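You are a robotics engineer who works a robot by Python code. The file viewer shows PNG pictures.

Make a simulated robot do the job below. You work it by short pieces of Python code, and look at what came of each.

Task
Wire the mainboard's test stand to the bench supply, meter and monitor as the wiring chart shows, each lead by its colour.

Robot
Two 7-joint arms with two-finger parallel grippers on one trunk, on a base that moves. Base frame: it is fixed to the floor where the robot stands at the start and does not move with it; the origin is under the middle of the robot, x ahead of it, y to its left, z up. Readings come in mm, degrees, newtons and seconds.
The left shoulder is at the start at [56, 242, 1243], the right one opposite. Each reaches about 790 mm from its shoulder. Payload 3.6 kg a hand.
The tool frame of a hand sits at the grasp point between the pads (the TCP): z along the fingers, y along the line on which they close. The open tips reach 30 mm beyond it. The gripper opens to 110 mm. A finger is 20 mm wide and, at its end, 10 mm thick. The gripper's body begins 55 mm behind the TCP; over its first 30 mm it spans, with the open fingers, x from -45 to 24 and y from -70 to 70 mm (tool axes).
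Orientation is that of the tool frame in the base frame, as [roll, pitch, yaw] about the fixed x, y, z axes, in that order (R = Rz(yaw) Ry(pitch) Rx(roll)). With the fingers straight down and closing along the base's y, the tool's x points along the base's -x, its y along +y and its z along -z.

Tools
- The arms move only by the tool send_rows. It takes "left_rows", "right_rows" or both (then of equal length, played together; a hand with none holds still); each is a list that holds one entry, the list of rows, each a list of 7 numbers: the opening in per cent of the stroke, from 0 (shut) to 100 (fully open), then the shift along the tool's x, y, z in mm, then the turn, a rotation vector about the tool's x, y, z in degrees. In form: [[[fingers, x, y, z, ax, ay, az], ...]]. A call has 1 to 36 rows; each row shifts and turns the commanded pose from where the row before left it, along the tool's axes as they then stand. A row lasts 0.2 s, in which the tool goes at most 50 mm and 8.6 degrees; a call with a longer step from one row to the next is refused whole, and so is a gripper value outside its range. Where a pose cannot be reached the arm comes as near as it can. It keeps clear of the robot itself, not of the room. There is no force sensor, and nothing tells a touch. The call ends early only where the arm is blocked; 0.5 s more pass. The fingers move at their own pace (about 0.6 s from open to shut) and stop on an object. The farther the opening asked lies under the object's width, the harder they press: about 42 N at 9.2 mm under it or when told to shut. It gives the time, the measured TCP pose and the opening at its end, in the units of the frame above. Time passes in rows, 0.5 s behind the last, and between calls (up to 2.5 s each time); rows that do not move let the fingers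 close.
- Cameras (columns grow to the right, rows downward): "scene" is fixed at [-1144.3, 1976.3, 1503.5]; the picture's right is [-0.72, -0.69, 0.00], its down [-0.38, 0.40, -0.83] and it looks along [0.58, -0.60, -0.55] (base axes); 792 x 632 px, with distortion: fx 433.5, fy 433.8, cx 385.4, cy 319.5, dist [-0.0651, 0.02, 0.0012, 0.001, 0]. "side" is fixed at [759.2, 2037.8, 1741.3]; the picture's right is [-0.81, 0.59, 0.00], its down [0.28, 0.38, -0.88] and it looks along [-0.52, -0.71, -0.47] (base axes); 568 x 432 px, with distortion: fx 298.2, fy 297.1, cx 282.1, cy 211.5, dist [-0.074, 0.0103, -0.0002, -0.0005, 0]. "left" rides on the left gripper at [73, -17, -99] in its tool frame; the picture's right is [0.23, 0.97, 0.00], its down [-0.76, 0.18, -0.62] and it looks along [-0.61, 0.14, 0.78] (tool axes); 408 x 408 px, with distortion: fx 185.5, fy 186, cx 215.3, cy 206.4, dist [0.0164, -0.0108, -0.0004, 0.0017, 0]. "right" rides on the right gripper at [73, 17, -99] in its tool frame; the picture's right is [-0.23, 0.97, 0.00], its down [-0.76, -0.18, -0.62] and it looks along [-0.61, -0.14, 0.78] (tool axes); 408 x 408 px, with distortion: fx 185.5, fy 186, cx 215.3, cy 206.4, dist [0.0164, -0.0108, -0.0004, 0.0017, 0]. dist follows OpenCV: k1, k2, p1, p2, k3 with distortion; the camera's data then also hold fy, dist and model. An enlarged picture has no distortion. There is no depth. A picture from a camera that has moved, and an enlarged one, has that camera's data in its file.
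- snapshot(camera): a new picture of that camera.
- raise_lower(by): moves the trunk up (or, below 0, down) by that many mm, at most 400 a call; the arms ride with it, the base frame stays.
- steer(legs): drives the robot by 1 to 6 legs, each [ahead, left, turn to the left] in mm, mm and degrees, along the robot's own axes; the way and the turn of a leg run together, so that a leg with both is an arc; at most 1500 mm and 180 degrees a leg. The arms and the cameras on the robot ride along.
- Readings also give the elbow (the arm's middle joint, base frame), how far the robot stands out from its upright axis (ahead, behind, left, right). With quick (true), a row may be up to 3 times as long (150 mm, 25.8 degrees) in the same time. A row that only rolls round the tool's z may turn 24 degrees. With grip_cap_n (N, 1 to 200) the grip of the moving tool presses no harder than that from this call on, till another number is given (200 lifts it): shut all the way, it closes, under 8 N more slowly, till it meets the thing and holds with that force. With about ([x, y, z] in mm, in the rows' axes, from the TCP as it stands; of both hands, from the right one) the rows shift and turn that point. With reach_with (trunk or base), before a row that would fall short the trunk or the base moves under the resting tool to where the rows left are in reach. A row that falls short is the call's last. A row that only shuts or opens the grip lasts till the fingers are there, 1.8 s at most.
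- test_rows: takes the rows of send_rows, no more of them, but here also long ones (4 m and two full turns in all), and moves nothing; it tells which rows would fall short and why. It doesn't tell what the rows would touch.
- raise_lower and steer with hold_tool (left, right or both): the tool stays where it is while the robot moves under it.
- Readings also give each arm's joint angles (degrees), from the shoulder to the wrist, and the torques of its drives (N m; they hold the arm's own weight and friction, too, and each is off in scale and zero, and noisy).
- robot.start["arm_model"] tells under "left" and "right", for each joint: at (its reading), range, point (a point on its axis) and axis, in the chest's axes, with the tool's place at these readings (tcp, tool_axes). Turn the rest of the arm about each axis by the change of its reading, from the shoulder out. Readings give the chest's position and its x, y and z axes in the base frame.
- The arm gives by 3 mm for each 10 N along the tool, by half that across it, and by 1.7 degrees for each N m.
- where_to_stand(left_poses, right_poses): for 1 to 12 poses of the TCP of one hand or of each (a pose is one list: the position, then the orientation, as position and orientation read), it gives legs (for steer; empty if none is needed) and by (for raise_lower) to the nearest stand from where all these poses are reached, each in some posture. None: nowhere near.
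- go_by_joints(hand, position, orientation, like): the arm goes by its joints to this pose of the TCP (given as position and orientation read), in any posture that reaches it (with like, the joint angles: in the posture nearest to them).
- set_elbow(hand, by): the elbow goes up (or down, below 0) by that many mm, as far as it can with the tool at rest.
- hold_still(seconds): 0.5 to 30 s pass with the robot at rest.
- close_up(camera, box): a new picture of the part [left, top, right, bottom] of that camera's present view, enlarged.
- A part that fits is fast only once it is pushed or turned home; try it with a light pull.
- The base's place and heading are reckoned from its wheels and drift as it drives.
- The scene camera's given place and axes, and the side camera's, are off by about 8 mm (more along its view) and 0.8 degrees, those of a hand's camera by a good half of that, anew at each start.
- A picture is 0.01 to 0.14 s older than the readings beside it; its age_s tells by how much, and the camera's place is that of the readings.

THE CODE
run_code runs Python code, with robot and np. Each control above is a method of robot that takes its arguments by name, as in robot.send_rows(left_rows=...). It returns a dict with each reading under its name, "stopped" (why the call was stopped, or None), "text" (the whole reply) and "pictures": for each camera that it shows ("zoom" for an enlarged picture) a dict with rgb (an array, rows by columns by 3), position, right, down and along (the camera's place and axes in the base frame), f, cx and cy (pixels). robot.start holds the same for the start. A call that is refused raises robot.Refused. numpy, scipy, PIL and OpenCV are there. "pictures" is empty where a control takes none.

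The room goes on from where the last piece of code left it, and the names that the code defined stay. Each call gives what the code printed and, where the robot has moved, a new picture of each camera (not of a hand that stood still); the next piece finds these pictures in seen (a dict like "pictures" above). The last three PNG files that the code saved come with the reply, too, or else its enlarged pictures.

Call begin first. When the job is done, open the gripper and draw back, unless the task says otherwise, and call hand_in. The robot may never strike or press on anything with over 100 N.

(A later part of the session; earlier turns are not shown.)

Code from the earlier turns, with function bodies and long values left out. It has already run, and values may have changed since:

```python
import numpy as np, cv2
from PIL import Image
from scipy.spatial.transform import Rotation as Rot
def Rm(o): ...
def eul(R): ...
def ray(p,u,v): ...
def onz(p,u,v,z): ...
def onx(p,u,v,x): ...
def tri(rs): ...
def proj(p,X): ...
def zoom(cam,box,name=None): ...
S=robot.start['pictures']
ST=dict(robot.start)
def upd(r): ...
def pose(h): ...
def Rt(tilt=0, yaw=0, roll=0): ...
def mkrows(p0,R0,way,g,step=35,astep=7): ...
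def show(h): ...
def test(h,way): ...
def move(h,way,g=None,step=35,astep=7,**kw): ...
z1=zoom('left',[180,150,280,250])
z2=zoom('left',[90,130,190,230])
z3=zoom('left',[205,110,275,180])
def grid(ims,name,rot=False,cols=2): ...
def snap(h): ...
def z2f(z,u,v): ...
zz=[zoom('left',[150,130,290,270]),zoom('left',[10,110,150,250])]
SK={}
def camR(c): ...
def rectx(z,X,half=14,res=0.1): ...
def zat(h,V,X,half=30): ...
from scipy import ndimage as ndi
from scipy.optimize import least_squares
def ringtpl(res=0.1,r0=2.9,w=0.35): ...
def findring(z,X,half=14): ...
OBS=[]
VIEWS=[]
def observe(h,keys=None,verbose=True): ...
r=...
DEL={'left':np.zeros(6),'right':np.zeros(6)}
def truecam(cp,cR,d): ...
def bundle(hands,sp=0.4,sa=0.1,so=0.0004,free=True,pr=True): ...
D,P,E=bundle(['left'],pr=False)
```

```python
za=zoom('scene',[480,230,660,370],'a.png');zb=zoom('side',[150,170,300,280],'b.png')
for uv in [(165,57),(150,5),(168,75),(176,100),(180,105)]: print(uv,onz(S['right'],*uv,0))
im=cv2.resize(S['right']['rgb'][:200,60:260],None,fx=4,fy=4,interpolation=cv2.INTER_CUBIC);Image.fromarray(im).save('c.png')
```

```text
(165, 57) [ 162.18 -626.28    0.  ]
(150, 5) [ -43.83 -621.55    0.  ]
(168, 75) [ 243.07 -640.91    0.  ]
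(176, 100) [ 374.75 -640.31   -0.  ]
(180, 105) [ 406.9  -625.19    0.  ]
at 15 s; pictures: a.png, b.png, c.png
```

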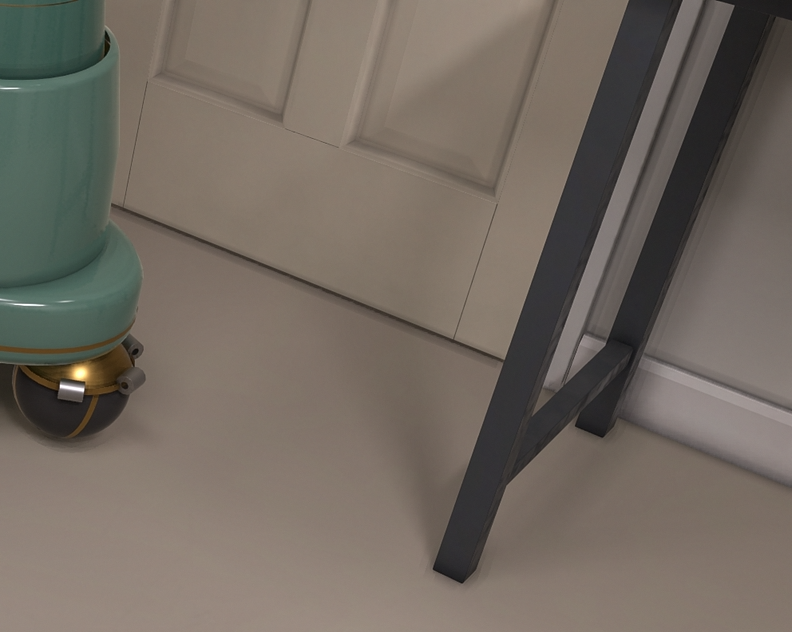

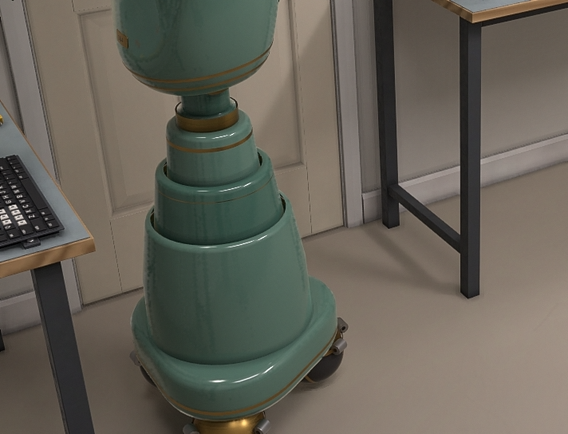

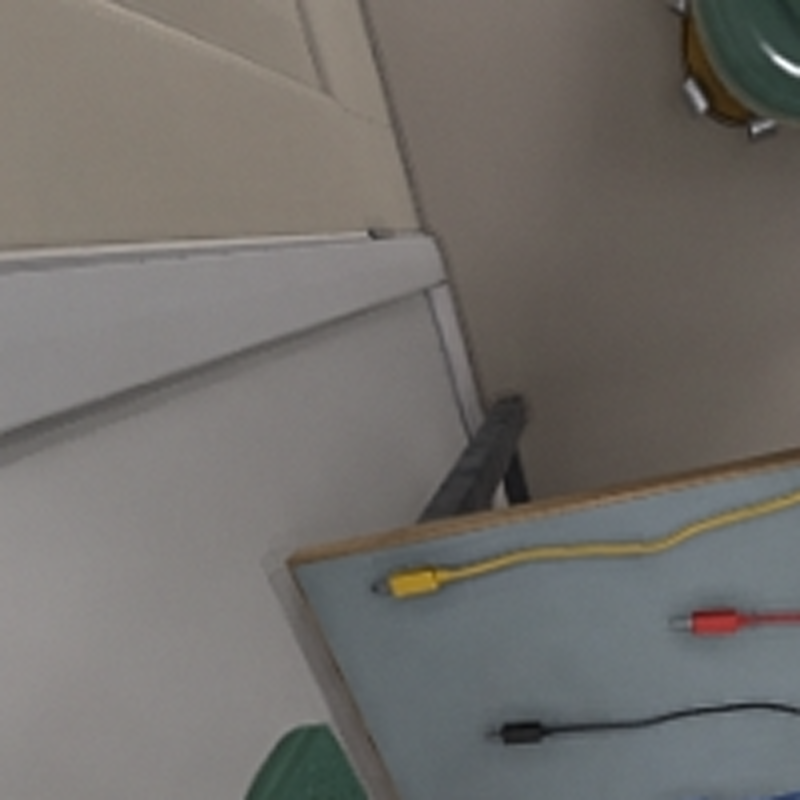

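```python
r=upd(robot.steer(legs=[[40,60,0]]));print(r['text'])
OLDOBS=list(OBS)
```

```text
time: 16.6
left_position: [508.6, 211.0, 1047.9]
left_orientation: [-179.9, 15.0, 179.7]
left_grip_width: 110.0
left_joint angles: [99.0, 40.0, -95.8, 114.4, 106.0, -97.8, 105.5]
left_joint torques: [14.1, -0.56, 8.72, -0.45, -0.23, 0.16, -0.1]
left_elbow: [351.9, 478.4, 1255.3]
right_position: [488.0, -280.3, 1080.0]
right_orientation: [-180.0, 20.0, -179.8]
right_grip_width: 109.9
right_joint angles: [-24.2, 126.0, 17.3, 121.9, 105.8, -54.1, 66.8]
right_joint torques: [11.68, 10.57, 3.86, -1.09, -0.07, 0.04, -0.03]
right_elbow: [216.3, -429.4, 1391.8]
trunk travel left (down, up): [-358.0, 405.0]
robot x, y, heading: [37.9, 62.9, -0.2]
stands out: [498.0, 312.0, 484.0, 567.0]
chest position: [76.1, 59.7, 1245.2]
chest axes: [[0.9948, 0.0002, -0.1015], [-0.0002, 1.0, -0.0006], [0.1015, 0.0006, 0.9948]]
at 17 s; pictures: scene, right, left, side
```

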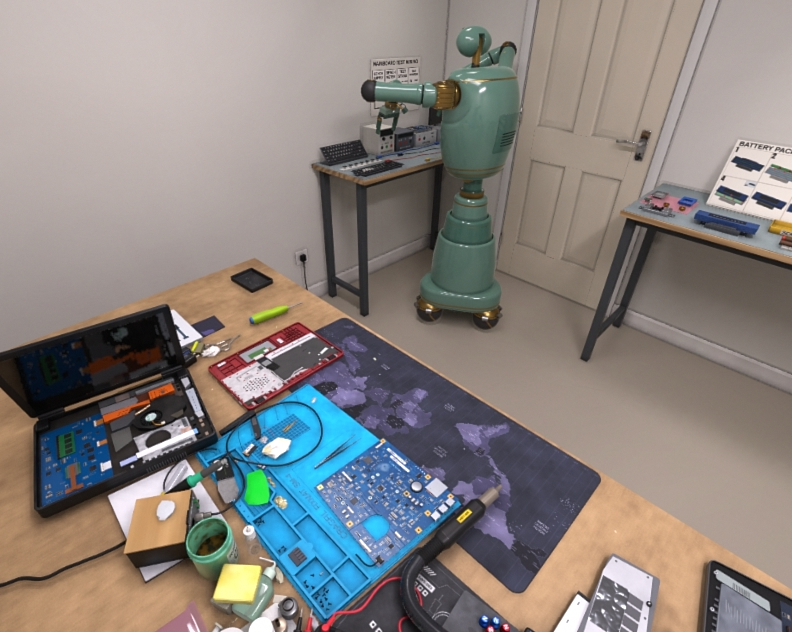

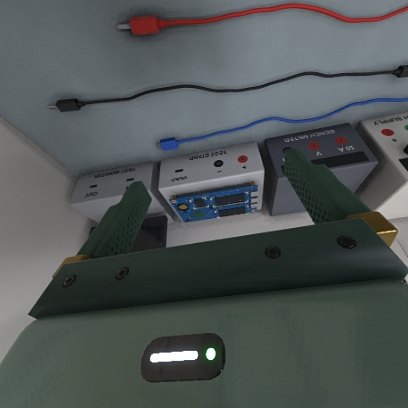

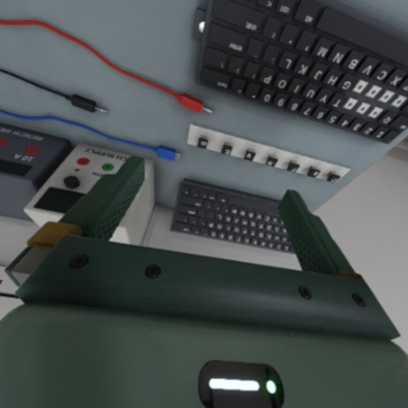

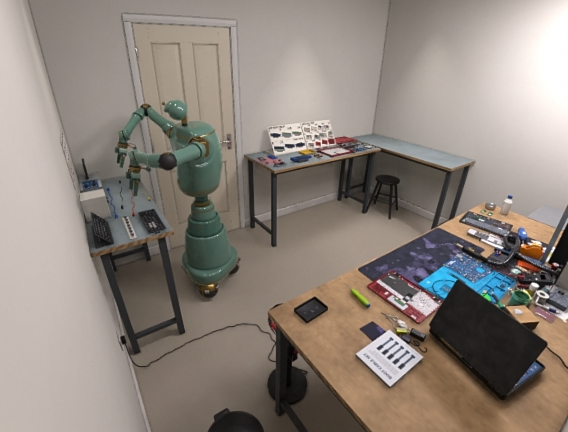

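```python
NOLD=len(VIEWS)
Vr0=observe('right');Vl0=observe('left')
zr0=[zoom('right',[150,125,210,185]),zoom('right',[75,155,145,225])]
zl0=[zoom('left',[140,125,200,185]),zoom('left',[165,75,225,135])]
move('right',[([545,-400,935],Rt(33))]);show('right');print(ST['stands out'])
Vr1=observe('right')
zr1=[zoom('right',[190,150,260,220]),zoom('right',[120,150,260,290])]
grid(zr0+zl0+zr1,'a.png',cols=2)
```

```text
off [ 72.54  17.05 -97.28] | sup+ [  6.29 887.62] 0.91 ; 10A [-69.92 887.26] 0.93 ; V [-116.21  887.13] 0.94 ; st+ [-246.6   887.27] 0.95 ; st- [-293.28  886.22] 0.95
 off [ 72.64 -17.07 -97.91] | supE [ 49.61 895.85] 0.96 ; sup+ [ 11.81 895.66] 0.97 ; 10A [-64.01 894.9 ] 0.96
right at [ 543.9 -401.1  936.2] err [-1.1 -1.1  1.2] aerr [ 0.08  0.4  -0.15] grip 109.9
right pos [ 543.9 -401.1  936.2] ori [179.9  32.6 179.8] grip 109.9 J [-55.4 115.6  21.5  98.7  67.  -24.   61.9] elbow [233.8, -455.8, 1287.2]
[531.0, 311.0, 483.0, 590.0]
 off [ 72.56  18.87 -97.29] | st+ [-243.75  891.96] 0.89
at 18 s; pictures: scene, right, side, a.png
```

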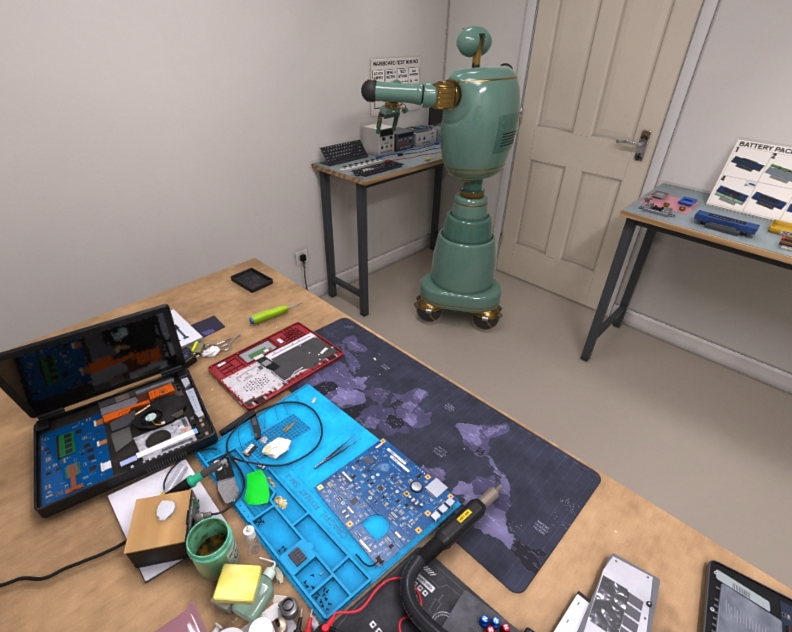

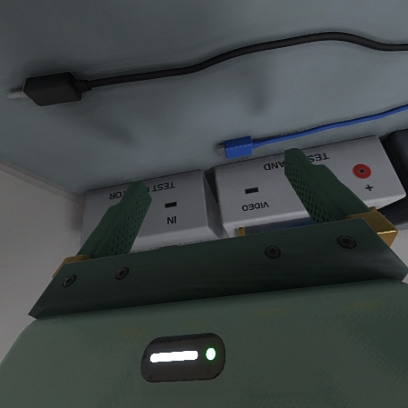

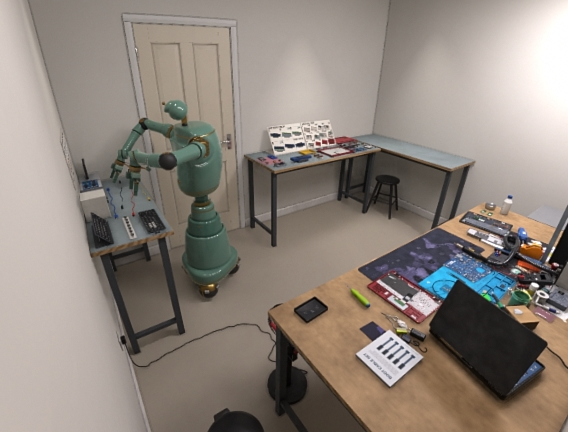

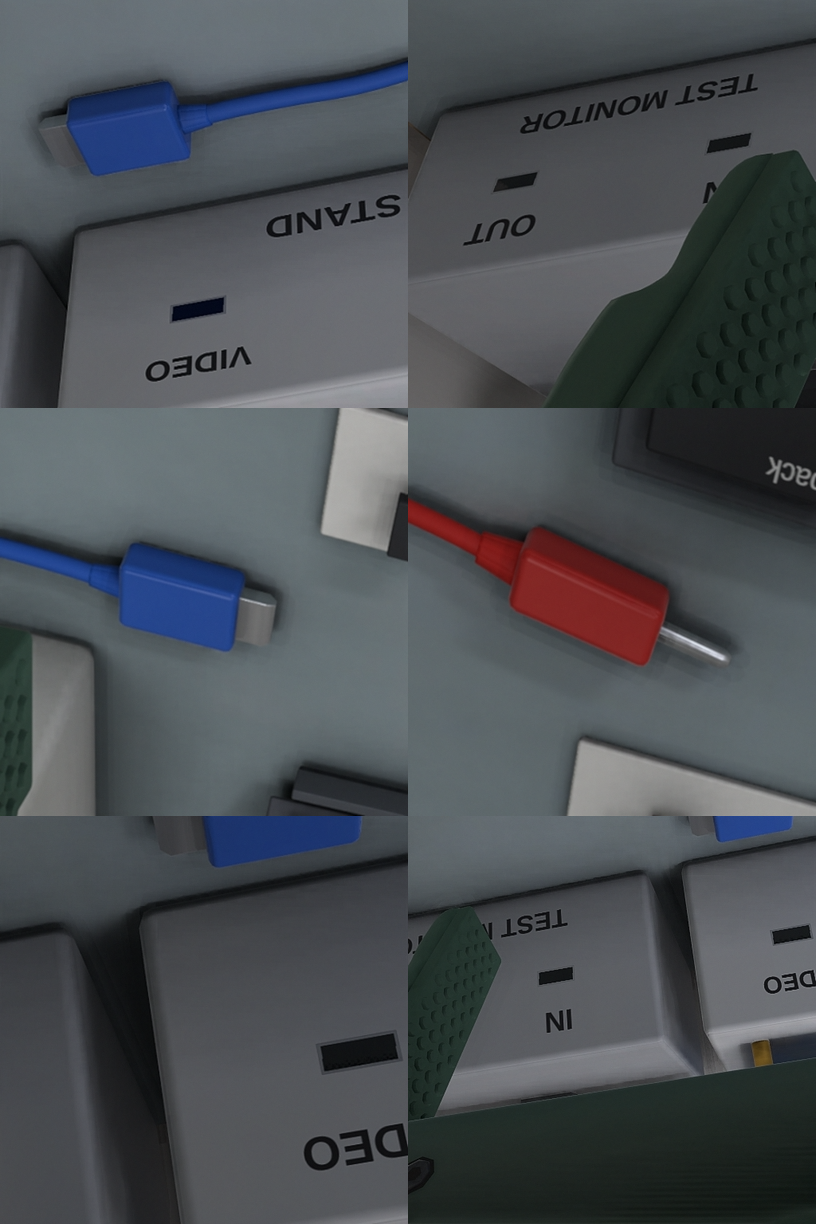

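```python
X,e=tri([ray(zr0[0],198,309),ray(zr1[0],358,1053-816)]);print(X,e);SK['VID']=X
X,e=tri([ray(zr0[1],729-408,143),ray(zr1[1],556-408,976-816)]);print(X,e);SK['IN']=X
SK['OUT']=onx(zr0[1],516-408,182,X[0]-2);print(SK['OUT'])
ims=[rectx(zat('right',Vr1,SK[k]),SK[k]) for k in ['VID','IN']]
zb1=zoom('right',[205,118,265,178]);zb2=zoom('right',[5,45,105,145])
grid(ims+[zb1,zb2],'a.png')
```

```text
[ 634.75 -368.66  895.2 ] [0.01715118644292853, 0.01715118644276627]
[ 629.37 -467.15  896.  ] [0.8891486835585252, 0.8891486835586889]
[ 627.37 -547.63  895.04]
at 18 s; pictures: a.png
```

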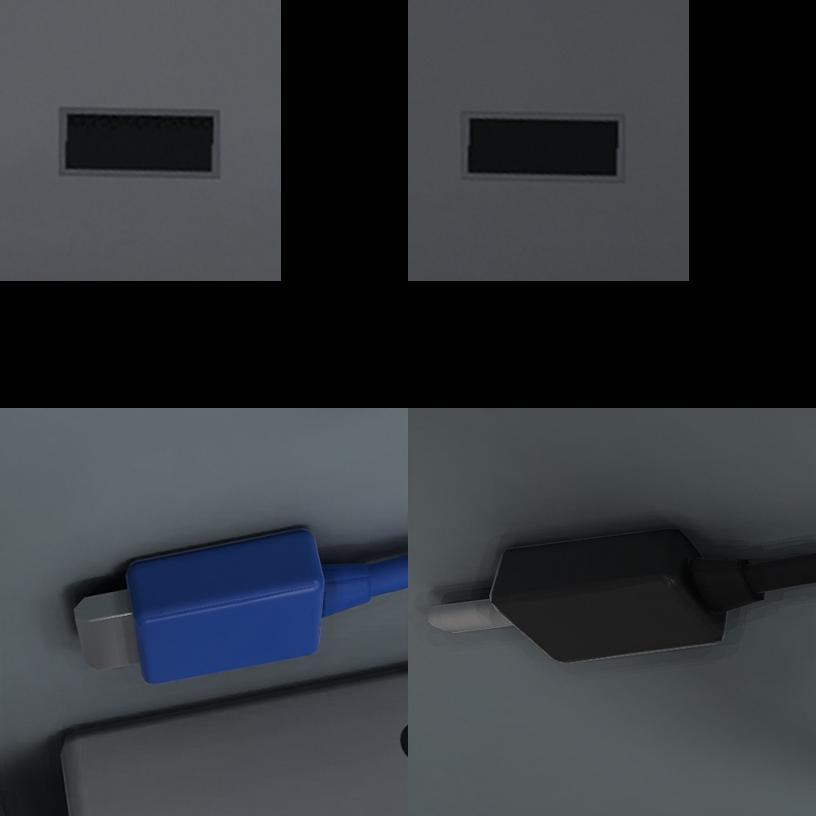

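```python
def findslot(z,X,half=18):
    im=rectx(z,X,half).astype('f4');g=im.mean(2)
    ay=np.arange(-100,101)*0.1;az=np.arange(-50,51)*0.1
    yy,zz_=np.meshgrid(ay,az)
    t=-(1/(1+np.exp((np.abs(yy)-7.3)/0.2)))*(1/(1+np.exp((np.abs(zz_)-2.75)/0.2)))
    c=cv2.matchTemplate(g,t.astype('f4'),cv2.TM_CCOEFF_NORMED)
    j,i=np.unravel_index(c.argmax(),c.shape)
    if not(0<i<c.shape[1]-1 and 0<j<c.shape[0]-1): return None,0
    # centroid of dark blob
    j0,i0=j+50,i+100
    w=g[j0-45:j0+46,i0-95:i0+96];lo=np.median(w[35:56,45:146]);hi=np.median(np.r_[w[:5].ravel(),w[-5:].ravel()])
    m=np.clip(((lo+hi)/2-w)/(0.4*(hi-lo)+1e-6)+0.5,0,1)
    cj,ci=ndi.center_of_mass(m)
    P=np.array([X[0],X[1]+half-(i0-95+ci)*0.1,X[2]+half-(j0-45+cj)*0.1])
    return P,float(c[j,i])
SLOT=['VID','IN','OUT']
SKR=['sup-','supE','sup+','10A','V','COM','st+','st-']+SLOT
def observe(h,keys=None,verbose=True,store=True):
    V=snap(h);p,R=pose(h);vid=len(VIEWS);VIEWS.append(dict(h=h,cp=np.array(V['position']),cR=camR(V),p=p,R=R,V=V))
    out=[];V['vid']=vid;V['obs']=[]
    Vc=cal(V,h)
    for k in (keys or SKR):
        X=SK[k];u,v=proj(Vc,X)
        if (X-V['position'])@V['along']<30 or not(10<u<398 and 10<v<275): continue
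        z=cal(zat(h,Vc,X,30),h)
        P,c=(findslot if k in SLOT else findring)(z,X,16 if k not in SLOT else 18)
        if P is not None and c>(0.85 if k in SLOT else 0.78):
            d=(P-z['position'])@camR(z)
            V['obs'].append((k,d[:2]/d[2]))
            if store: OBS.append((vid,k,d[:2]/d[2]))
            out.append('%s %s %.2f'%(k,(P-X)[1:],c))
    if verbose: print('  |',' ; '.join(out))
    return V
def cal(z,h,extra=0):
    cp,cR=truecam(np.array(z['position']),camR(z),DEL[h]+extra)
    y=dict(z);y['position']=cp;y['right'],y['down'],y['along']=cR.T;return y
observe('right')
for P_,R_ in [([550,-440,925],Rt(38,-15)),([540,-330,940],Rt(30,-30)),([555,-300,925],Rt(35,10,-12)),([550,-250,960],Rt(25,25,10)),([565,-170,925],Rt(38,0)),([550,-80,940],Rt(30,25)),([520,-140,990],Rt(20,0))]:
    t=test('right',[(P_,R_)])
    if not t.startswith('every'): print(t);continue
    move('right',[(P_,R_)]);observe('right')
show('right')
```

```text
| st+ [-0.75 -2.14] 0.89 ; VID [ 0.1  -0.23] 0.97 ; IN [ 0.53 -0.65] 0.97
right at [ 550.7 -439.7  923.4] err [ 0.7  0.3 -1.6] aerr [-0.13 -0.48  0.1 ] grip 109.9
  | IN [-0.4  -1.58] 0.97 ; OUT [ 2.31 -1.14] 0.96
right at [ 541.  -330.2  940.5] err [ 1.  -0.2  0.5] aerr [0.2 0.  0.2] grip 109.9
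  | st+ [-1.25 -2.46] 0.92 ; VID [3.24 0.32] 0.96 ; IN [ 3.72 -0.02] 0.96 ; OUT [ 4.4  -0.05] 0.93
right at [ 555.  -300.1  925. ] err [ 0.  -0.1  0. ] aerr [-0.07  0.32 -0.26] grip 109.9
  | st+ [-2.44 -2.46] 0.91 ; st- [-2.07 -2.7 ] 0.91 ; VID [ 1.99 -0.9 ] 0.97 ; IN [ 3.29 -1.23] 0.97
right at [ 549.9 -249.1  961.3] err [-0.1  0.9  1.3] aerr [-0.31 -0.23  0.06] grip 109.9
  | V [-2.94 -4.5 ] 0.90 ; COM [-2.81 -4.52] 0.90 ; st+ [-3.3  -4.04] 0.93 ; VID [0.54 0.27] 0.96
right at [ 563.8 -171.9  926.2] err [-1.2 -1.9  1.2] aerr [0.55 0.1  0.03] grip 109.9
  | sup+ [-2.12 -3.38] 0.88 ; V [-1.76 -3.62] 0.91 ; COM [-1.85 -3.69] 0.92 ; st+ [-2.23 -3.67] 0.93 ; VID [ 6.94 -2.19] 0.95
right hand would fall short: row 1, 2, 3, 4 (row 1: joint 1, 2 at its end (1 is at the shoulder); short by 25.0 mm and 6.0 degrees; another posture of the arm reaches the last pose; with reach_with the robot looks for a place from which the rows are in reach)
right at [ 521.5 -137.4  988.5] err [ 1.5  2.6 -1.5] aerr [-0.19 -0.1   0.03] grip 109.9
  | sup- [-1.62 -4.18] 0.89 ; supE [-1.74 -4.27] 0.91 ; 10A [-2.5  -4.61] 0.94 ; V [-2.89 -4.67] 0.94 ; COM [-3.44 -4.74] 0.94 ; st+ [-4.53 -4.48] 0.94 ; VID [3.86 0.31] 0.94 ; IN [3.69 0.27] 0.93
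right pos [ 521.5 -137.4  988.5] ori [-179.8   20.1 -179.9] grip 109.9 J [-55.7 147.   39.9 115.9  87.9 -54.2 100.7] elbow [347.1, -338.0, 1347.1]
at 28 s; pictures: scene, right, side, 187_zoom.png, 188_zoom.png, 189_zoom.png
```

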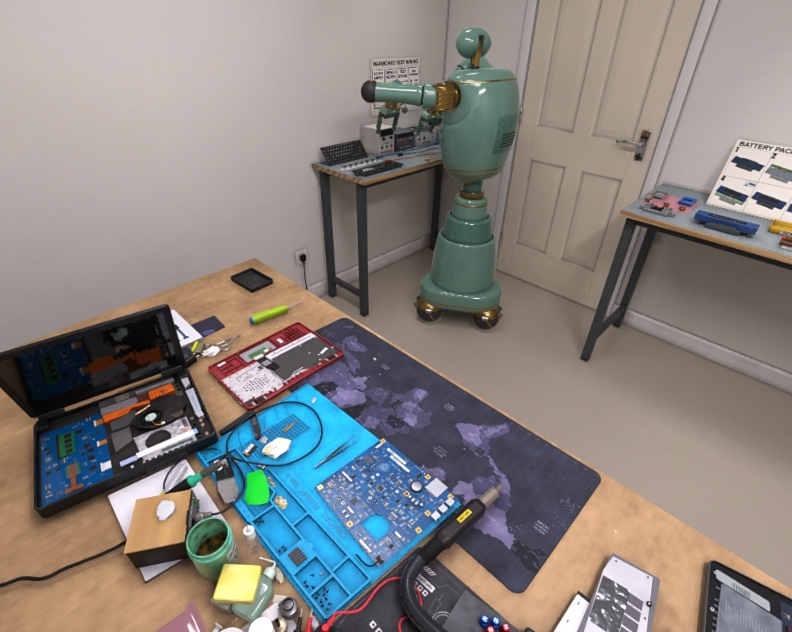

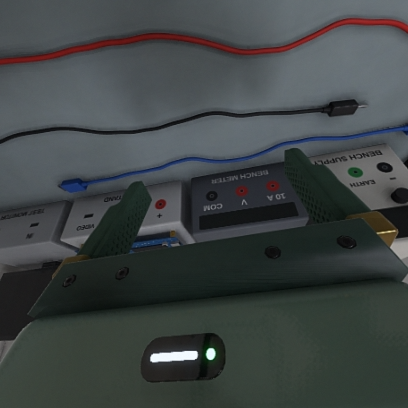

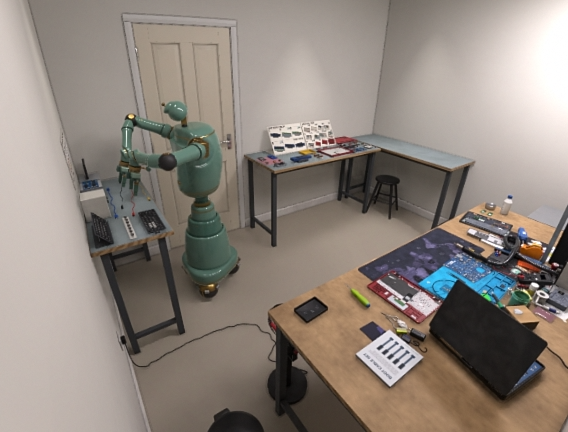

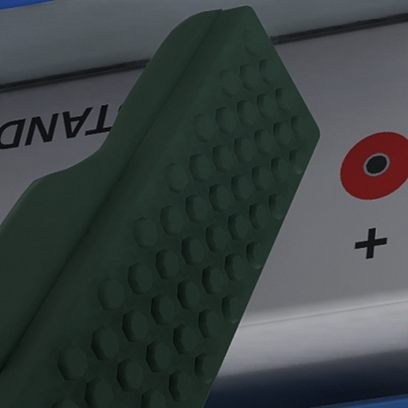

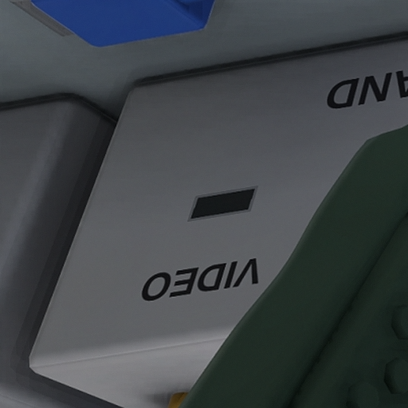

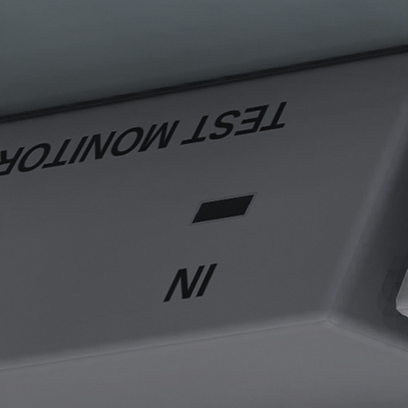

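```python
def bundle2(sp=0.5,sa=0.1,so=0.0002,pr=True):
    hands=['left','right'];obs=OBS
    keys=sorted({o[1] for o in obs});vids=sorted({o[0] for o in obs});nk=len(keys)
    x0=np.concatenate([DEL[h] for h in hands]+[np.zeros(3)]+[SK[k] for k in keys]+[np.zeros(6*len(vids))])
    def un(x): return {h:x[6*i:6*i+6] for i,h in enumerate(hands)},x[12:15],{k:x[15+3*i:18+3*i] for i,k in enumerate(keys)},{v:x[15+3*nk+6*i:21+3*nk+6*i] for i,v in enumerate(vids)}
    def f(x):
        D,B,P,E=un(x);res=[];C={}
        RB=Rot.from_euler('z',B[2],degrees=True).as_matrix()
        for v in vids:
            W=VIEWS[v];cp,cR=truecam(W['cp'],W['cR'],D[W['h']]+E[v])
            if v<NOLD: cp=RB@cp+[B[0],B[1],0];cR=RB@cR
            C[v]=(cp,cR)
        for v,k,uv in obs:
            c=(P[k]-C[v][0])@C[v][1];res+=list((c[:2]/c[2]-uv)/so)
        for h in hands: res+=list(D[h]/[4,4,4,.5,.5,.5])
        res+=list(B/[3,3,.3])
        for v in vids: res+=list(E[v]/np.array([sp]*3+[sa]*3))
        return np.array(res)
    s=least_squares(f,x0,loss='soft_l1',f_scale=3,x_scale='jac');D,B,P,E=un(s.x)
    cov=np.linalg.pinv(s.jac.T@s.jac);sd=np.sqrt(np.diag(cov))
    if pr:
        print('rms obs',np.sqrt(np.mean(s.fun[:2*len(obs)]**2))*so*1000,'mrad',np.abs(s.fun[:2*len(obs)]).max()*so*1000);print(D,sd[:12],B)
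        for i,k in enumerate(keys):print(k,P[k],sd[15+3*i:18+3*i])
        print(np.array([E[v] for v in vids]).std(0))
    return D,P,E
D,P,E=bundle2()
DEL.update(D);SK.update(P)
Y=np.array([SK[k] for k in SKR]);print(np.polyfit(Y[:,1],Y[:,0],1),np.polyfit(Y[:,1],Y[:,2],1))
AM=robot.start['arm_model']
def fk(h,q,chest=None):
    m=AM[h];R=np.eye(3);t=np.zeros(3);pts=[];axs=[]
    for i in range(7):
        a=np.array(m['axis'][i]);p=np.array(m['point'][i]);a=a/np.linalg.norm(a)
        pts.append(R@p+t);axs.append(R@a)
        Ri=Rot.from_rotvec(a*np.radians(q[i]-m['at'][i])).as_matrix()
        t=t+R@(p-Ri@p);R=R@Ri
    P=R@np.array(m['tcp'])+t;RT=R@np.array(m['tool_axes']).T
    cp=np.array(ST['chest position']) if chest is None else chest;cR=np.array(ST['chest axes']).T
    return cp+cR@P,cR@RT,np.array([cp+cR@p for p in pts]),np.array([cR@a for a in axs])
for h in ['left','right']:
    P_,R_,pts,_=fk(h,ST[h+'_joint angles']);print(P_,eul(R_),pts[3],ST[h+'_position'],ST[h+'_orientation'],ST[h+'_elbow'])
```

```text
rms obs 0.05393502170339094 mrad 0.16448570295524156
{'left': array([ 0.36, -3.75, -0.58, -0.01, -0.41, -0.55]), 'right': array([ 1.97,  2.93, -0.15, -0.18,  0.37, -0.16])} [0.7  1.1  0.76 0.13 0.12 0.1  0.72 1.11 0.72 0.12 0.1  0.09] [-0.66 -1.4   0.09]
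10A [654.25 -67.82 895.33] [0.75 0.75 1.09]
COM [ 650.66 -159.7   895.5 ] [0.72 0.76 1.06]
IN [ 638.32 -467.64  896.15] [1.09 0.88 1.13]
OUT [ 634.81 -546.63  896.41] [1.4  1.37 1.19]
V [ 652.42 -113.75  895.44] [0.73 0.76 1.07]
VID [ 642.44 -366.19  895.9 ] [0.88 0.76 1.08]
st+ [ 647.35 -242.54  895.67] [0.74 0.76 1.06]
st- [ 645.53 -288.43  895.72] [0.78 0.76 1.06]
sup+ [657.26   8.19 895.2 ] [0.79 0.73 1.12]
sup- [660.25  84.2  895.04] [0.89 0.73 1.17]
supE [658.74  46.18 895.11] [0.83 0.73 1.15]
[0.39 0.29 0.46 0.04 0.06 0.04]
[  0.04 656.97] [ -0.   895.19]
[ 506.87  210.6  1048.67] [-179.87   15.03  179.72] [ 352.82  480.45 1251.03] [509.8, 209.9, 1048.7] [-179.9, 15.0, 179.7] [350.9, 482.9, 1250.9]
[ 520.43 -136.08  989.66] [-179.81   20.22 -179.9 ] [ 345.95 -335.96 1346.14] [521.5, -137.4, 988.5] [-179.8, 20.1, -179.9] [347.1, -338.0, 1347.1]
at 28 s; pictures: none, as the robot has not moved
```

```python
def projN(p,P):
    d=P-p['position'];c=d@np.array([p['right'],p['down'],p['along']]).T
    x=c[...,0]/c[...,2];y=c[...,1]/c[...,2]
    if 'dist' in p:
        k1,k2,p1,p2,k3=p['dist'];r2=np.minimum(x*x+y*y,4);s=1+k1*r2+k2*r2*r2
        x,y=x*s+2*p1*x*y+p2*(r2+2*x*x),y*s+p1*(r2+2*y*y)+2*p2*x*y
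    u=p['f']*x+p['cx'];v=p.get('fy',p['f'])*y+p['cy'];u=np.where(c[...,2]>0,u,-99)
    return u,v
def ortho(p,z,xr=(330,720),yr=(-630,280),res=1.0,gridmm=50):
    xs=np.arange(xr[1],xr[0],-res);ys=np.arange(yr[1],yr[0],-res)
    YY,XX=np.meshgrid(ys,xs)
    u,v=projN(p,np.stack([XX,YY,np.full_like(XX,z)],-1))
    im=cv2.remap(p['rgb'],u.astype('f4'),v.astype('f4'),cv2.INTER_CUBIC).copy()
    if gridmm:
        ov=im.copy()
        for x in range(int(np.ceil(xr[0]/gridmm))*gridmm,int(xr[1]),gridmm):
            j=int(round((xr[1]-x)/res));cv2.line(ov,(0,j),(im.shape[1],j),(255,255,255),1);cv2.putText(im,str(x),(0,j-2),0,0.35,(255,255,0),1);cv2.putText(ov,str(x),(0,j-2),0,0.35,(255,255,0),1)
        for y in range(int(np.ceil(yr[0]/gridmm))*gridmm,int(yr[1]),gridmm):
            i=int(round((yr[1]-y)/res));cv2.line(ov,(i,0),(i,im.shape[0]),(255,255,255),1);cv2.putText(im,str(y),(i+2,10),0,0.35,(255,255,0),1);cv2.putText(ov,str(y),(i+2,10),0,0.35,(255,255,0),1)
        im=cv2.addWeighted(im,0.8,ov,0.2,0)
    return im
grid([ortho(cal(S['right'],'right'),839),ortho(cal(S['left'],'left'),839),ortho(cal(Vr0,'right'),839)],'a.png',cols=1)
c=lambda z,h='right':cal(z,h)
# blue right plug, two views
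for a,b in [((69,100),(130,565-408)),((93,173),(148,683-408)),((190,155),(318,653-408)),((52,165),(95,668-408)),((42,122),(78,618-408)),((207,114),(371,580-408))]:
    print(tri([ray(c(zr0[0]),*a),ray(c(zb1),*b)]))
# black L pin tip (old base place)
print(tri([ray(c(z3,'left'),407-196,407-(613-408)),ray(c(zz[0],'left'),259,47)]))
print(tri([ray(c(z3,'left'),407-377,407-(680-408)),ray(c(zz[0],'left'),99,3)]))
```

```text
(array([ 594.1 , -386.32,  855.91]), [0.2075346396919119, 0.20753463969176017])
(array([ 611.87, -387.12,  865.38]), [0.04819743883390957, 0.04819743883404339])
(array([ 613.32, -359.14,  865.52]), [0.2659128148511052, 0.26591281485111273])
(array([ 605.17, -395.48,  865.72]), [0.9245543330203708, 0.9245543330201703])
(array([ 595.69, -395.01,  861.29]), [0.6877672541902936, 0.6877672541902653])
(array([ 604.16, -350.43,  861.21]), [0.44558943450204586, 0.4455894345021214])
(array([598.97,  50.68, 841.37]), [0.003988882947058417, 0.003988882946993622])
(array([578.32,  -5.6 , 856.44]), [1.067996201176629, 1.0679962011767186])
at 28 s; pictures: a.png
```

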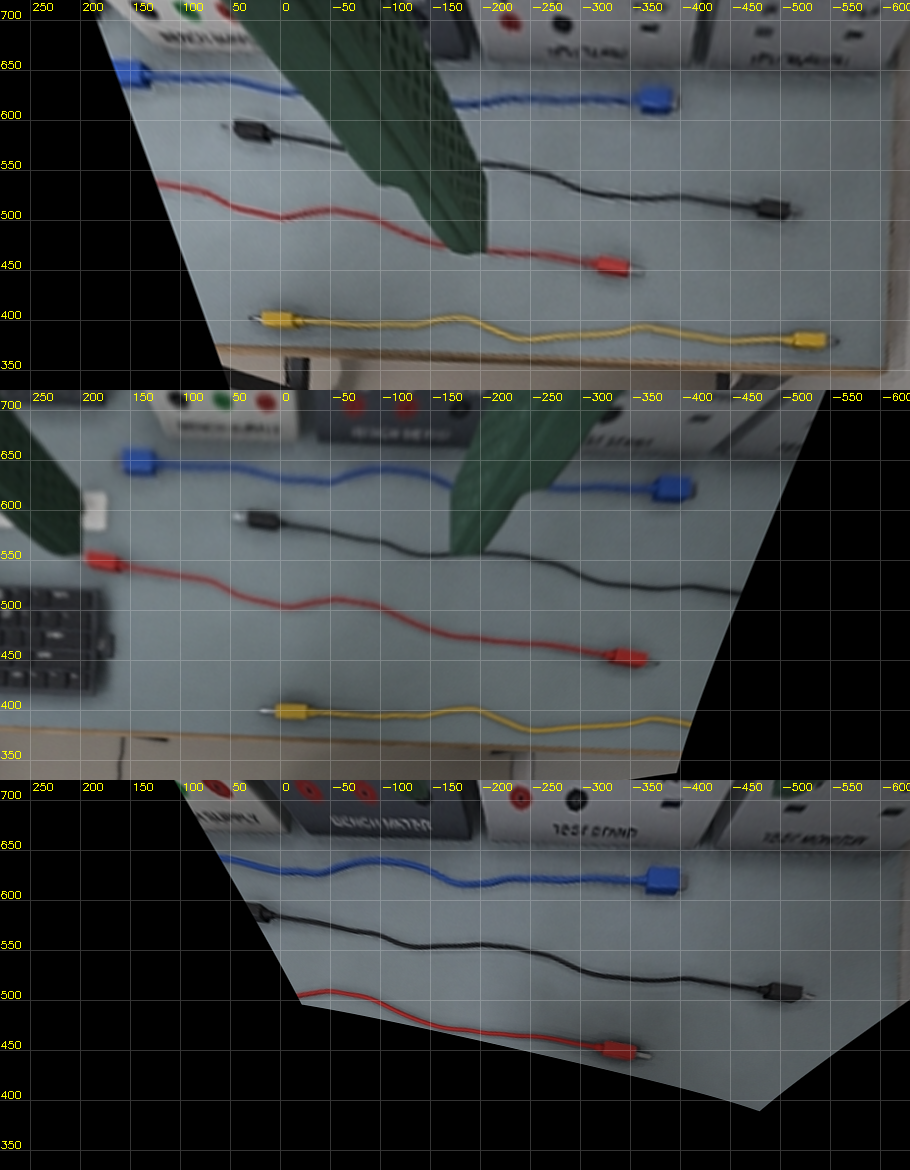

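```python
FN=np.array([1,-0.0403,0]);FN/=np.linalg.norm(FN);FD=np.mean([SK[k]@FN for k in SKR]);print([round(SK[k]@FN-FD,2) for k in SKR],np.degrees(np.arctan2(FN[1],FN[0])))
def onface(p,u,v,off=0):
    o,d=ray(p,u,v);return o+d*(FD+off-o@FN)/(d@FN)
e1=E[Vr1['vid']];e0=E[Vr0['vid']]
print('stand bottom',onface(cal(zr1[0],'right',e1),300,880-816),onface(cal(zr0[0],'right',e0),240,200))
print('stand top',onface(cal(zr1[1],'right',e1),770-408,1037-816),'mon top',onface(cal(zr1[1],'right',e1),560-408,1060-816), 'stand right edge',onface(cal(zr1[1],'right',e1),693-408,950-816))
print('supply bottom/top/sides',[onface(cal(z1,'left'),407-u,407-v) for u,v in [(210,324),(240,18),(89,200),(365,200)]])
print('knob',[onface(cal(z1,'left'),407-u,407-v,-12) for u,v in [(152,146),(288,174),(152,166),(288,194)]])
print('meter',[onface(cal(z2,'left'),407-(u-408),407-v) for u,v in [(600,326),(560,103),(437,200)]])
grid([ortho(cal(S['right'],'right'),858),ortho(cal(S['left'],'left'),858),ortho(cal(Vl0,'left'),858)],'a.png',cols=1)
```

```text
[np.float64(-0.16), np.float64(-0.14), np.float64(-0.09), np.float64(-0.04), np.float64(-0.01), np.float64(0.07), np.float64(0.1), np.float64(0.13), np.float64(0.17), np.float64(0.15), np.float64(-0.19)] -2.3077711123341014
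Traceback (most recent call last):
  File "code19", line 5, in <module>
    e1=E[Vr1['vid']];e0=E[Vr0['vid']]
         ~~~^^^^^^^
KeyError: 'vid'
at 28 s; pictures: none, as the robot has not moved
```

```python
def vidof(V): return [i for i,W in enumerate(VIEWS) if W['V'] is V][0]
e1=E[vidof(Vr1)];e0=E[vidof(Vr0)]
print('stand bottom',onface(cal(zr1[0],'right',e1),300,880-816),onface(cal(zr0[0],'right',e0),240,200))
print('stand top',onface(cal(zr1[1],'right',e1),770-408,1037-816),'mon top',onface(cal(zr1[1],'right',e1),560-408,1060-816), 'stand right edge',onface(cal(zr1[1],'right',e1),693-408,950-816))
print('supply bottom/top/sides',[onface(cal(z1,'left'),407-u,407-v) for u,v in [(210,324),(240,18),(89,200),(365,200)]])
print('knob',[onface(cal(z1,'left'),407-u,407-v,-12) for u,v in [(152,146),(288,174),(152,166),(288,194)]])
print('meter',[onface(cal(z2,'left'),407-(u-408),407-v) for u,v in [(600,326),(560,103),(437,200)]])
grid([ortho(cal(S['right'],'right'),858),ortho(cal(S['left'],'left'),858),ortho(cal(Vl0,'left'),858)],'a.png',cols=1)
```

```text
stand bottom [ 642.07 -370.89  853.4 ] [ 642.77 -353.62  854.86]
stand top [ 641.62 -382.04  936.93] mon top [ 638.19 -467.26  932.98] stand right edge [ 640.61 -407.12  895.27]
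supply bottom/top/sides [array([658.84,  45.04, 852.97]), array([ 658.81,   44.33, 1004.13]), array([661.39, 108.46, 906.65]), array([656.34, -16.84, 936.58])]
knob [array([648.02,  74.56, 947.03]), array([645.64,  15.61, 947.19]), array([648.  ,  74.17, 937.68]), array([645.6 ,  14.5 , 938.16])]
meter [array([ 652.27, -117.99,  854.94]), array([654.01, -74.71, 957.59]), array([655.55, -36.54, 900.65])]
at 28 s; pictures: a.png
```

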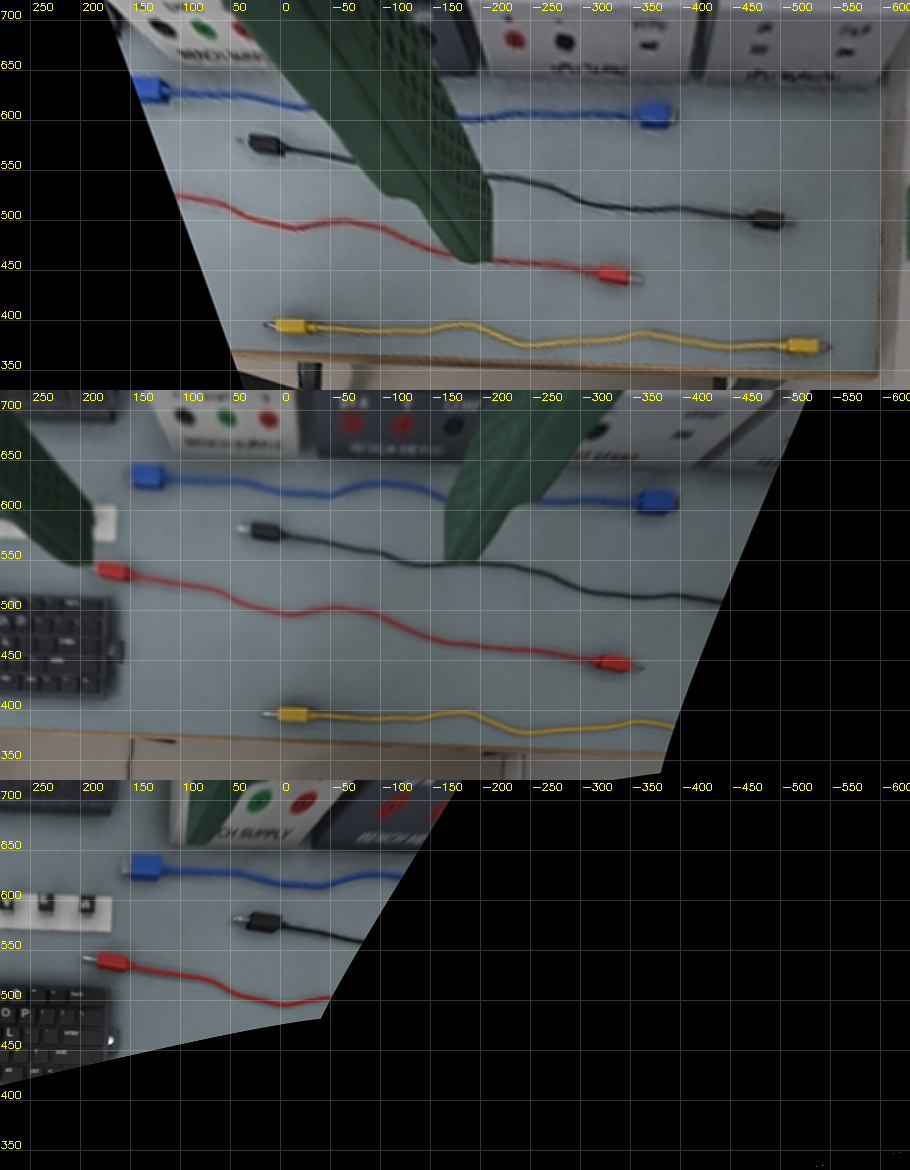

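```python
TZ=853.5
RZ180=np.diag([-1.,-1,1])
def Rf(tilt=45,yaw=0,roll=0): return Rt(tilt,yaw,roll)@RZ180
LIM=np.array(AM['right']['range'])
def ik(h,P,R,q0,it=60,ns=0.0):
    q=np.array(q0,float);mid=LIM.mean(1);hw=(LIM[:,1]-LIM[:,0])/2
    for _ in range(it):
        p,Rr,pts,ax=fk(h,q)
        e=np.r_[(P-p)/200,Rot.from_matrix(R@Rr.T).as_rotvec()]
        if np.linalg.norm(e)<1e-3 and (ns==0 or _>it*0.6): return q,True
        J=np.vstack([np.cross(ax,p-pts).T/200,ax.T])
        Ji=J.T@np.linalg.inv(J@J.T+1e-3*np.eye(6))
        dq=np.degrees(Ji@e)
        if ns and _<it*0.55:
            g=-((q-mid)/hw)**5*ns;dq+=(np.eye(7)-np.linalg.pinv(J)@J)@g
        dq*=min(1,20/max(np.abs(dq).max(),1e-9))
        q=np.clip(q+dq,LIM[:,0],LIM[:,1])
    return q,False
def margin(q): return float(np.min(np.minimum(q-LIM[:,0],LIM[:,1]-q)))
rng=np.random.default_rng(0)
def sols(h,P,R,n=25):
    out=[]
    for i in range(n):
        q,ok=ik(h,np.array(P,float),R,rng.uniform(LIM[:,0]*0.8,LIM[:,1]*0.8),it=70,ns=25)
        if ok and not any(np.abs(q-o).max()<25 for o in out): out.append(q)
    out.sort(key=lambda q:-margin(q));return out
import time;t0=time.time()
for nm,P_,R_ in [('IN above',[607,-467,918],Rf(45,-2)),('st- above',[614,-288,918],Rf(45,-2)),('10A above',[622,-68,918],Rf(45,-2)),('sup- above',[628,84,918],Rf(45,-2)),
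   ('blueR',[560,-360,883],Rf(45,-92)),('yelR',[374,-508,883],Rf(45,-92)),('yelL',[396,-27,883],Rf(45,90)),('blackL',[575,0,883],Rf(45,82))]:
    print(nm)
    for q in sols('right',P_,R_,16)[:4]: print('  ',np.round(q),round(margin(q)),np.round(fk('right',q)[2][3]))
print(time.time()-t0)
```

```text
IN above
   [  64.   71.  -81.   77. -120.   26.   16.] 44 [ 209. -466. 1171.]
   [  40.   66.  -46.   77. -126.   37.    3.] 38 [ 193. -459. 1127.]
   [  74.   71.  -96.   77.   73.  -22. -148.] 24 [ 216. -467. 1186.]
   [ 64.  -3.  81.  77.  13. -90. 130.] 20 [ 363. -195. 1073.]
st- above
   [  50.   57.  -62.   98.   45.  -57. -110.] 46 [ 237. -431. 1109.]
   [ 30. -11.  31.  98. 155.  88. -57.] 9 [ 246. -136.  966.]
10A above
   [ 59.  29. -74.  95.  41. -85. -84.] 49 [ 331. -306. 1072.]
   [ 27.  -3. -19.  95. 142.  87.  -4.] 20 [ 231. -156.  956.]
sup- above
   [ 66.   3. -82.  74.  41. -89. -75.] 26 [ 368. -170. 1082.]
   [ 40. -12. -40.  74. 136.  88.  19.] 11 [ 282. -101.  998.]
   [  95.   -4. -126.   74. -153.   68.   90.] 11 [ 405. -135. 1213.]
blueR
   [  73.   39.  -93.   72.   85. -120.   -6.] 44 [ 334. -357. 1133.]
   [  40.   22.  -25.   72.   38. -136.  -31.] 28 [ 282. -287. 1008.]
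   [  37.   -1.    9.   72.  -12. -115.  -65.] 22 [ 280. -184.  984.]
   [ 37.  -2.  11.  72.  91. 114.  38.] 21 [ 281. -179.  984.]
yelR
   [  31.   77.  -58.  106.   67. -111.  -12.] 38 [ 149. -480. 1158.]
   [  56.   79.  -88.  106.   69. -107.   -9.] 38 [ 166. -482. 1181.]
   [ 12.   4.  34. 106. 110. 104.  19.] 27 [ 150. -219.  931.]
   [ 97.  -6. 135. 106.   3. -12.  98.] 12 [ 409. -169. 1220.]
yelL
   [  53.   51.  -81.  115. -110.   46.  -52.] 29 [ 259. -405. 1090.]
   [ 49.  50. -76. 115.  94. -50. 153.] 19 [ 251. -404. 1079.]
   [ 28.  43. -49. 115.  93. -70. 154.] 18 [ 203. -377. 1017.]
blackL
   [ 61.  29. -74.  75. -97.  56. -70.] 52 [ 336. -309. 1080.]
   [ 50.  24. -54.  75. 102. -70. 144.] 28 [ 314. -289. 1039.]
   [  37.  -21.   21.   75.  154.  124. -131.] 2 [273. -79. 999.]
10.902789115905762
at 28 s; pictures: none, as the robot has not moved
```

```python
move('right',[([450,-250,1150],Rt(15))]);show('right')
def J(h): return np.array(ST[h+'_joint angles'])
def jpath(h,q1,n=8):
    q0=J(h)
    for s in np.linspace(0,1,n+1):
        p,R,pts,_=fk(h,q0+(q1-q0)*s);print(round(s,2),'tcp',np.round(p),'cam',np.round(p+R@[73,17 if h=='right' else -17,-99]),'wrist',np.round(pts[5]),'elb',np.round(pts[3]))
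Pg=np.array([450,-300,1120.]);Rg=Rf(30,-92)
q,ok=ik('right',Pg,Rg,[73,39,-93,72,85,-120,-6],ns=10);print(ok,q);jpath('right',q)
```

```text
right at [ 447.9 -249.2 1151.1] err [-2.1  0.8  1.1] aerr [ 0.1  -0.2  -0.07] grip 109.9
right pos [ 447.9 -249.2 1151.1] ori [179.9  15.2 179.9] grip 109.9 J [-22.  118.4  35.5 126.2 124.5 -82.1  76.1] elbow [191.1, -449.7, 1379.6]
True [ 126.39   55.75 -119.86  117.55  135.86 -132.18   15.99]
0.0 tcp [ 448. -249. 1151.] cam [ 352. -232. 1228.] wrist [ 398. -250. 1335.] elb [ 192. -448. 1378.]
0.12 tcp [ 427. -320. 1148.] cam [ 334. -297. 1227.] wrist [ 383. -313. 1333.] elb [ 141. -471. 1356.]
0.25 tcp [ 405. -354. 1126.] cam [ 315. -338. 1211.] wrist [ 371. -356. 1313.] elb [ 113. -486. 1316.]
0.38 tcp [ 394. -353. 1096.] cam [ 309. -356. 1186.] wrist [ 373. -370. 1284.] elb [ 111. -493. 1271.]
0.5 tcp [ 397. -329. 1072.] cam [ 319. -355. 1165.] wrist [ 390. -356. 1260.] elb [ 135. -492. 1236.]
0.62 tcp [ 407. -298. 1060.] cam [ 344. -343. 1157.] wrist [ 414. -320. 1249.] elb [ 176. -483. 1222.]
0.75 tcp [ 421. -276. 1063.] cam [ 375. -328. 1166.] wrist [ 435. -273. 1252.] elb [ 221. -468. 1235.]
0.88 tcp [ 436. -275. 1081.] cam [ 407. -316. 1195.] wrist [ 448. -231. 1265.] elb [ 257. -448. 1274.]
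1.0 tcp [ 450. -300. 1120.] cam [ 433. -313. 1242.] wrist [ 453. -205. 1285.] elb [ 271. -425. 1332.]
at 30 s; pictures: scene, right, side
```

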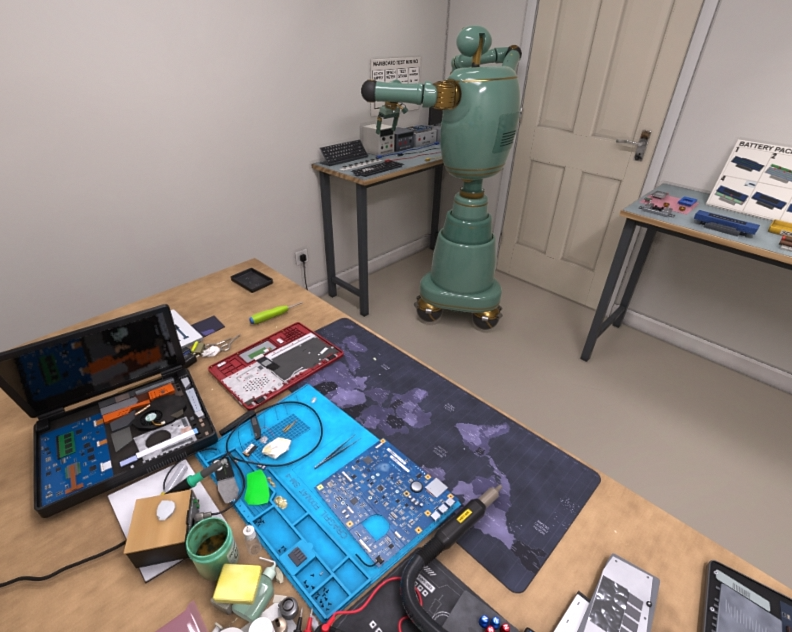

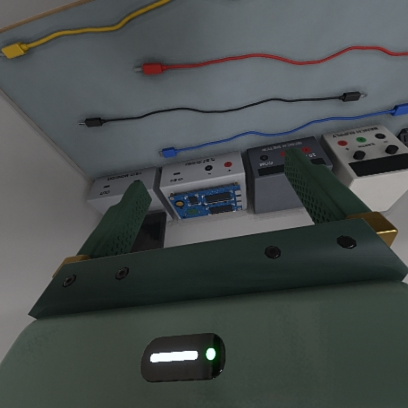

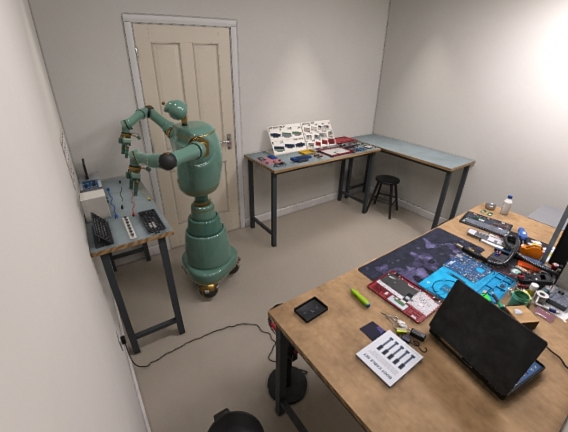

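```python
def gj(h,P,R,q):
    r=upd(robot.go_by_joints(hand=h,position=[float(a) for a in P],orientation=[float(a) for a in eul(R)],like=[float(a) for a in q]));show(h);return r
gj('right',Pg,Rg,q)
way=[([520,-355,960],Rf(45,-92.3))]
print(test('right',way));move('right',way);show('right')
way=[([470,60,1000],Rt(35,-60))]
print(test('left',way))
```

```text
right pos [ 449.7 -300.2 1120.3] ori [179.9 -29.9 -92.2] grip 109.9 J [ 126.3   55.9 -119.4  117.7  136.5 -132.8   16.5] elbow [269.3, -423.6, 1330.0]
every row is in reach
right at [ 521.4 -355.2  960.5] err [ 1.4 -0.2  0.5] aerr [-0.1  0.   0.3] grip 109.9
right pos [ 521.4 -355.2  960.5] ori [180.  -45.1 -92. ] grip 109.9 J [  96.7   45.3 -119.3   92.5  102.9 -120.7    6. ] elbow [332.3, -386.0, 1235.5]
every row is in reach
at 36 s; pictures: scene, right, side
```

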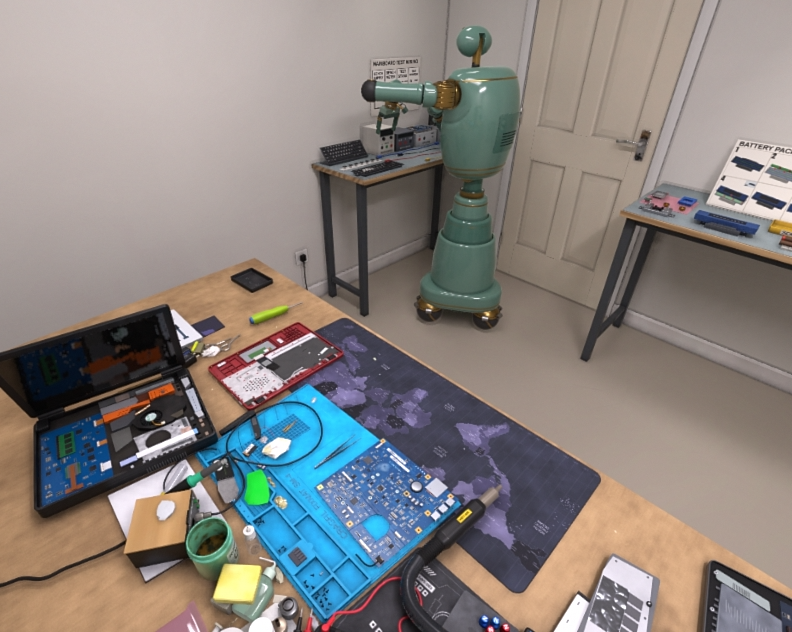

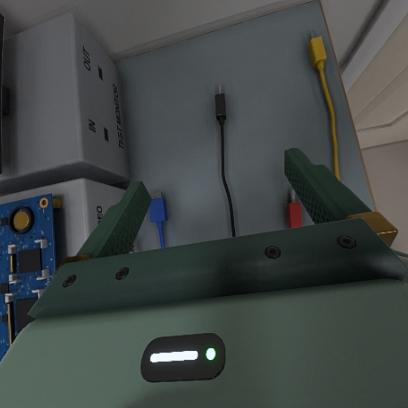

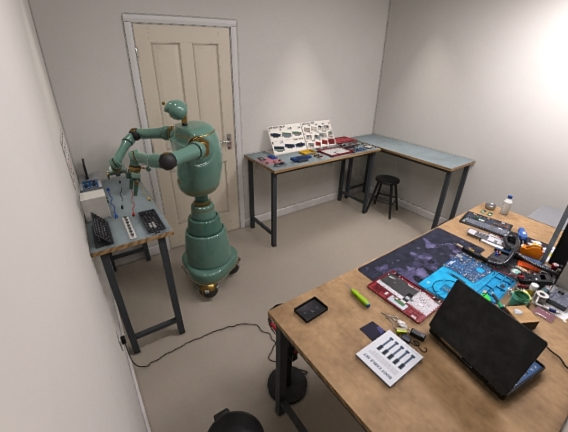

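```python
way=[([470,60,1000],Rt(30,-50)),([480,-30,950],Rt(38,-72))]
print(test('left',way));move('left',way);show('left')
Vl=observe('left',store=False);Vr=snap('right')
def zc(h,V,X,half=30):
    return cal(zat(h,cal(V,h),np.array(X,float),half),h)
a=zc('left',Vl,[520,-340,980],60);b=zc('left',Vl,[605,-375,870],30);c_=zc('right',Vr,[605,-375,860],30);d=zc('right',Vr,[500,-487,860],30)
grid([a['rgb'][::-1,::-1],b['rgb'][::-1,::-1],c_,d],'a.png')
```

```text
every row is in reach
left at [480.7 -30.7 950.5] err [ 0.7 -0.7  0.5] aerr [-0.31 -0.02 -0.06] grip 110.0
left pos [480.7 -30.7 950.5] ori [-179.9   38.3  108. ] grip 110.0 J [ 73.5  16.5 -90.2  98.4  74.6 -57.5  29.4] elbow [375.9, 362.0, 1126.5]
  | 10A [ 0.26 -0.46] 0.96 ; COM [ 0.15 -0.8 ] 0.96 ; st+ [ 0.34 -0.87] 0.92 ; st- [ 0.24 -1.04] 0.91 ; VID [ 0.2  -1.27] 0.93 ; IN [ 0.6  -1.31] 0.95 ; OUT [ 1.07 -1.44] 0.95
at 39 s; pictures: scene, left, side, a.png
```

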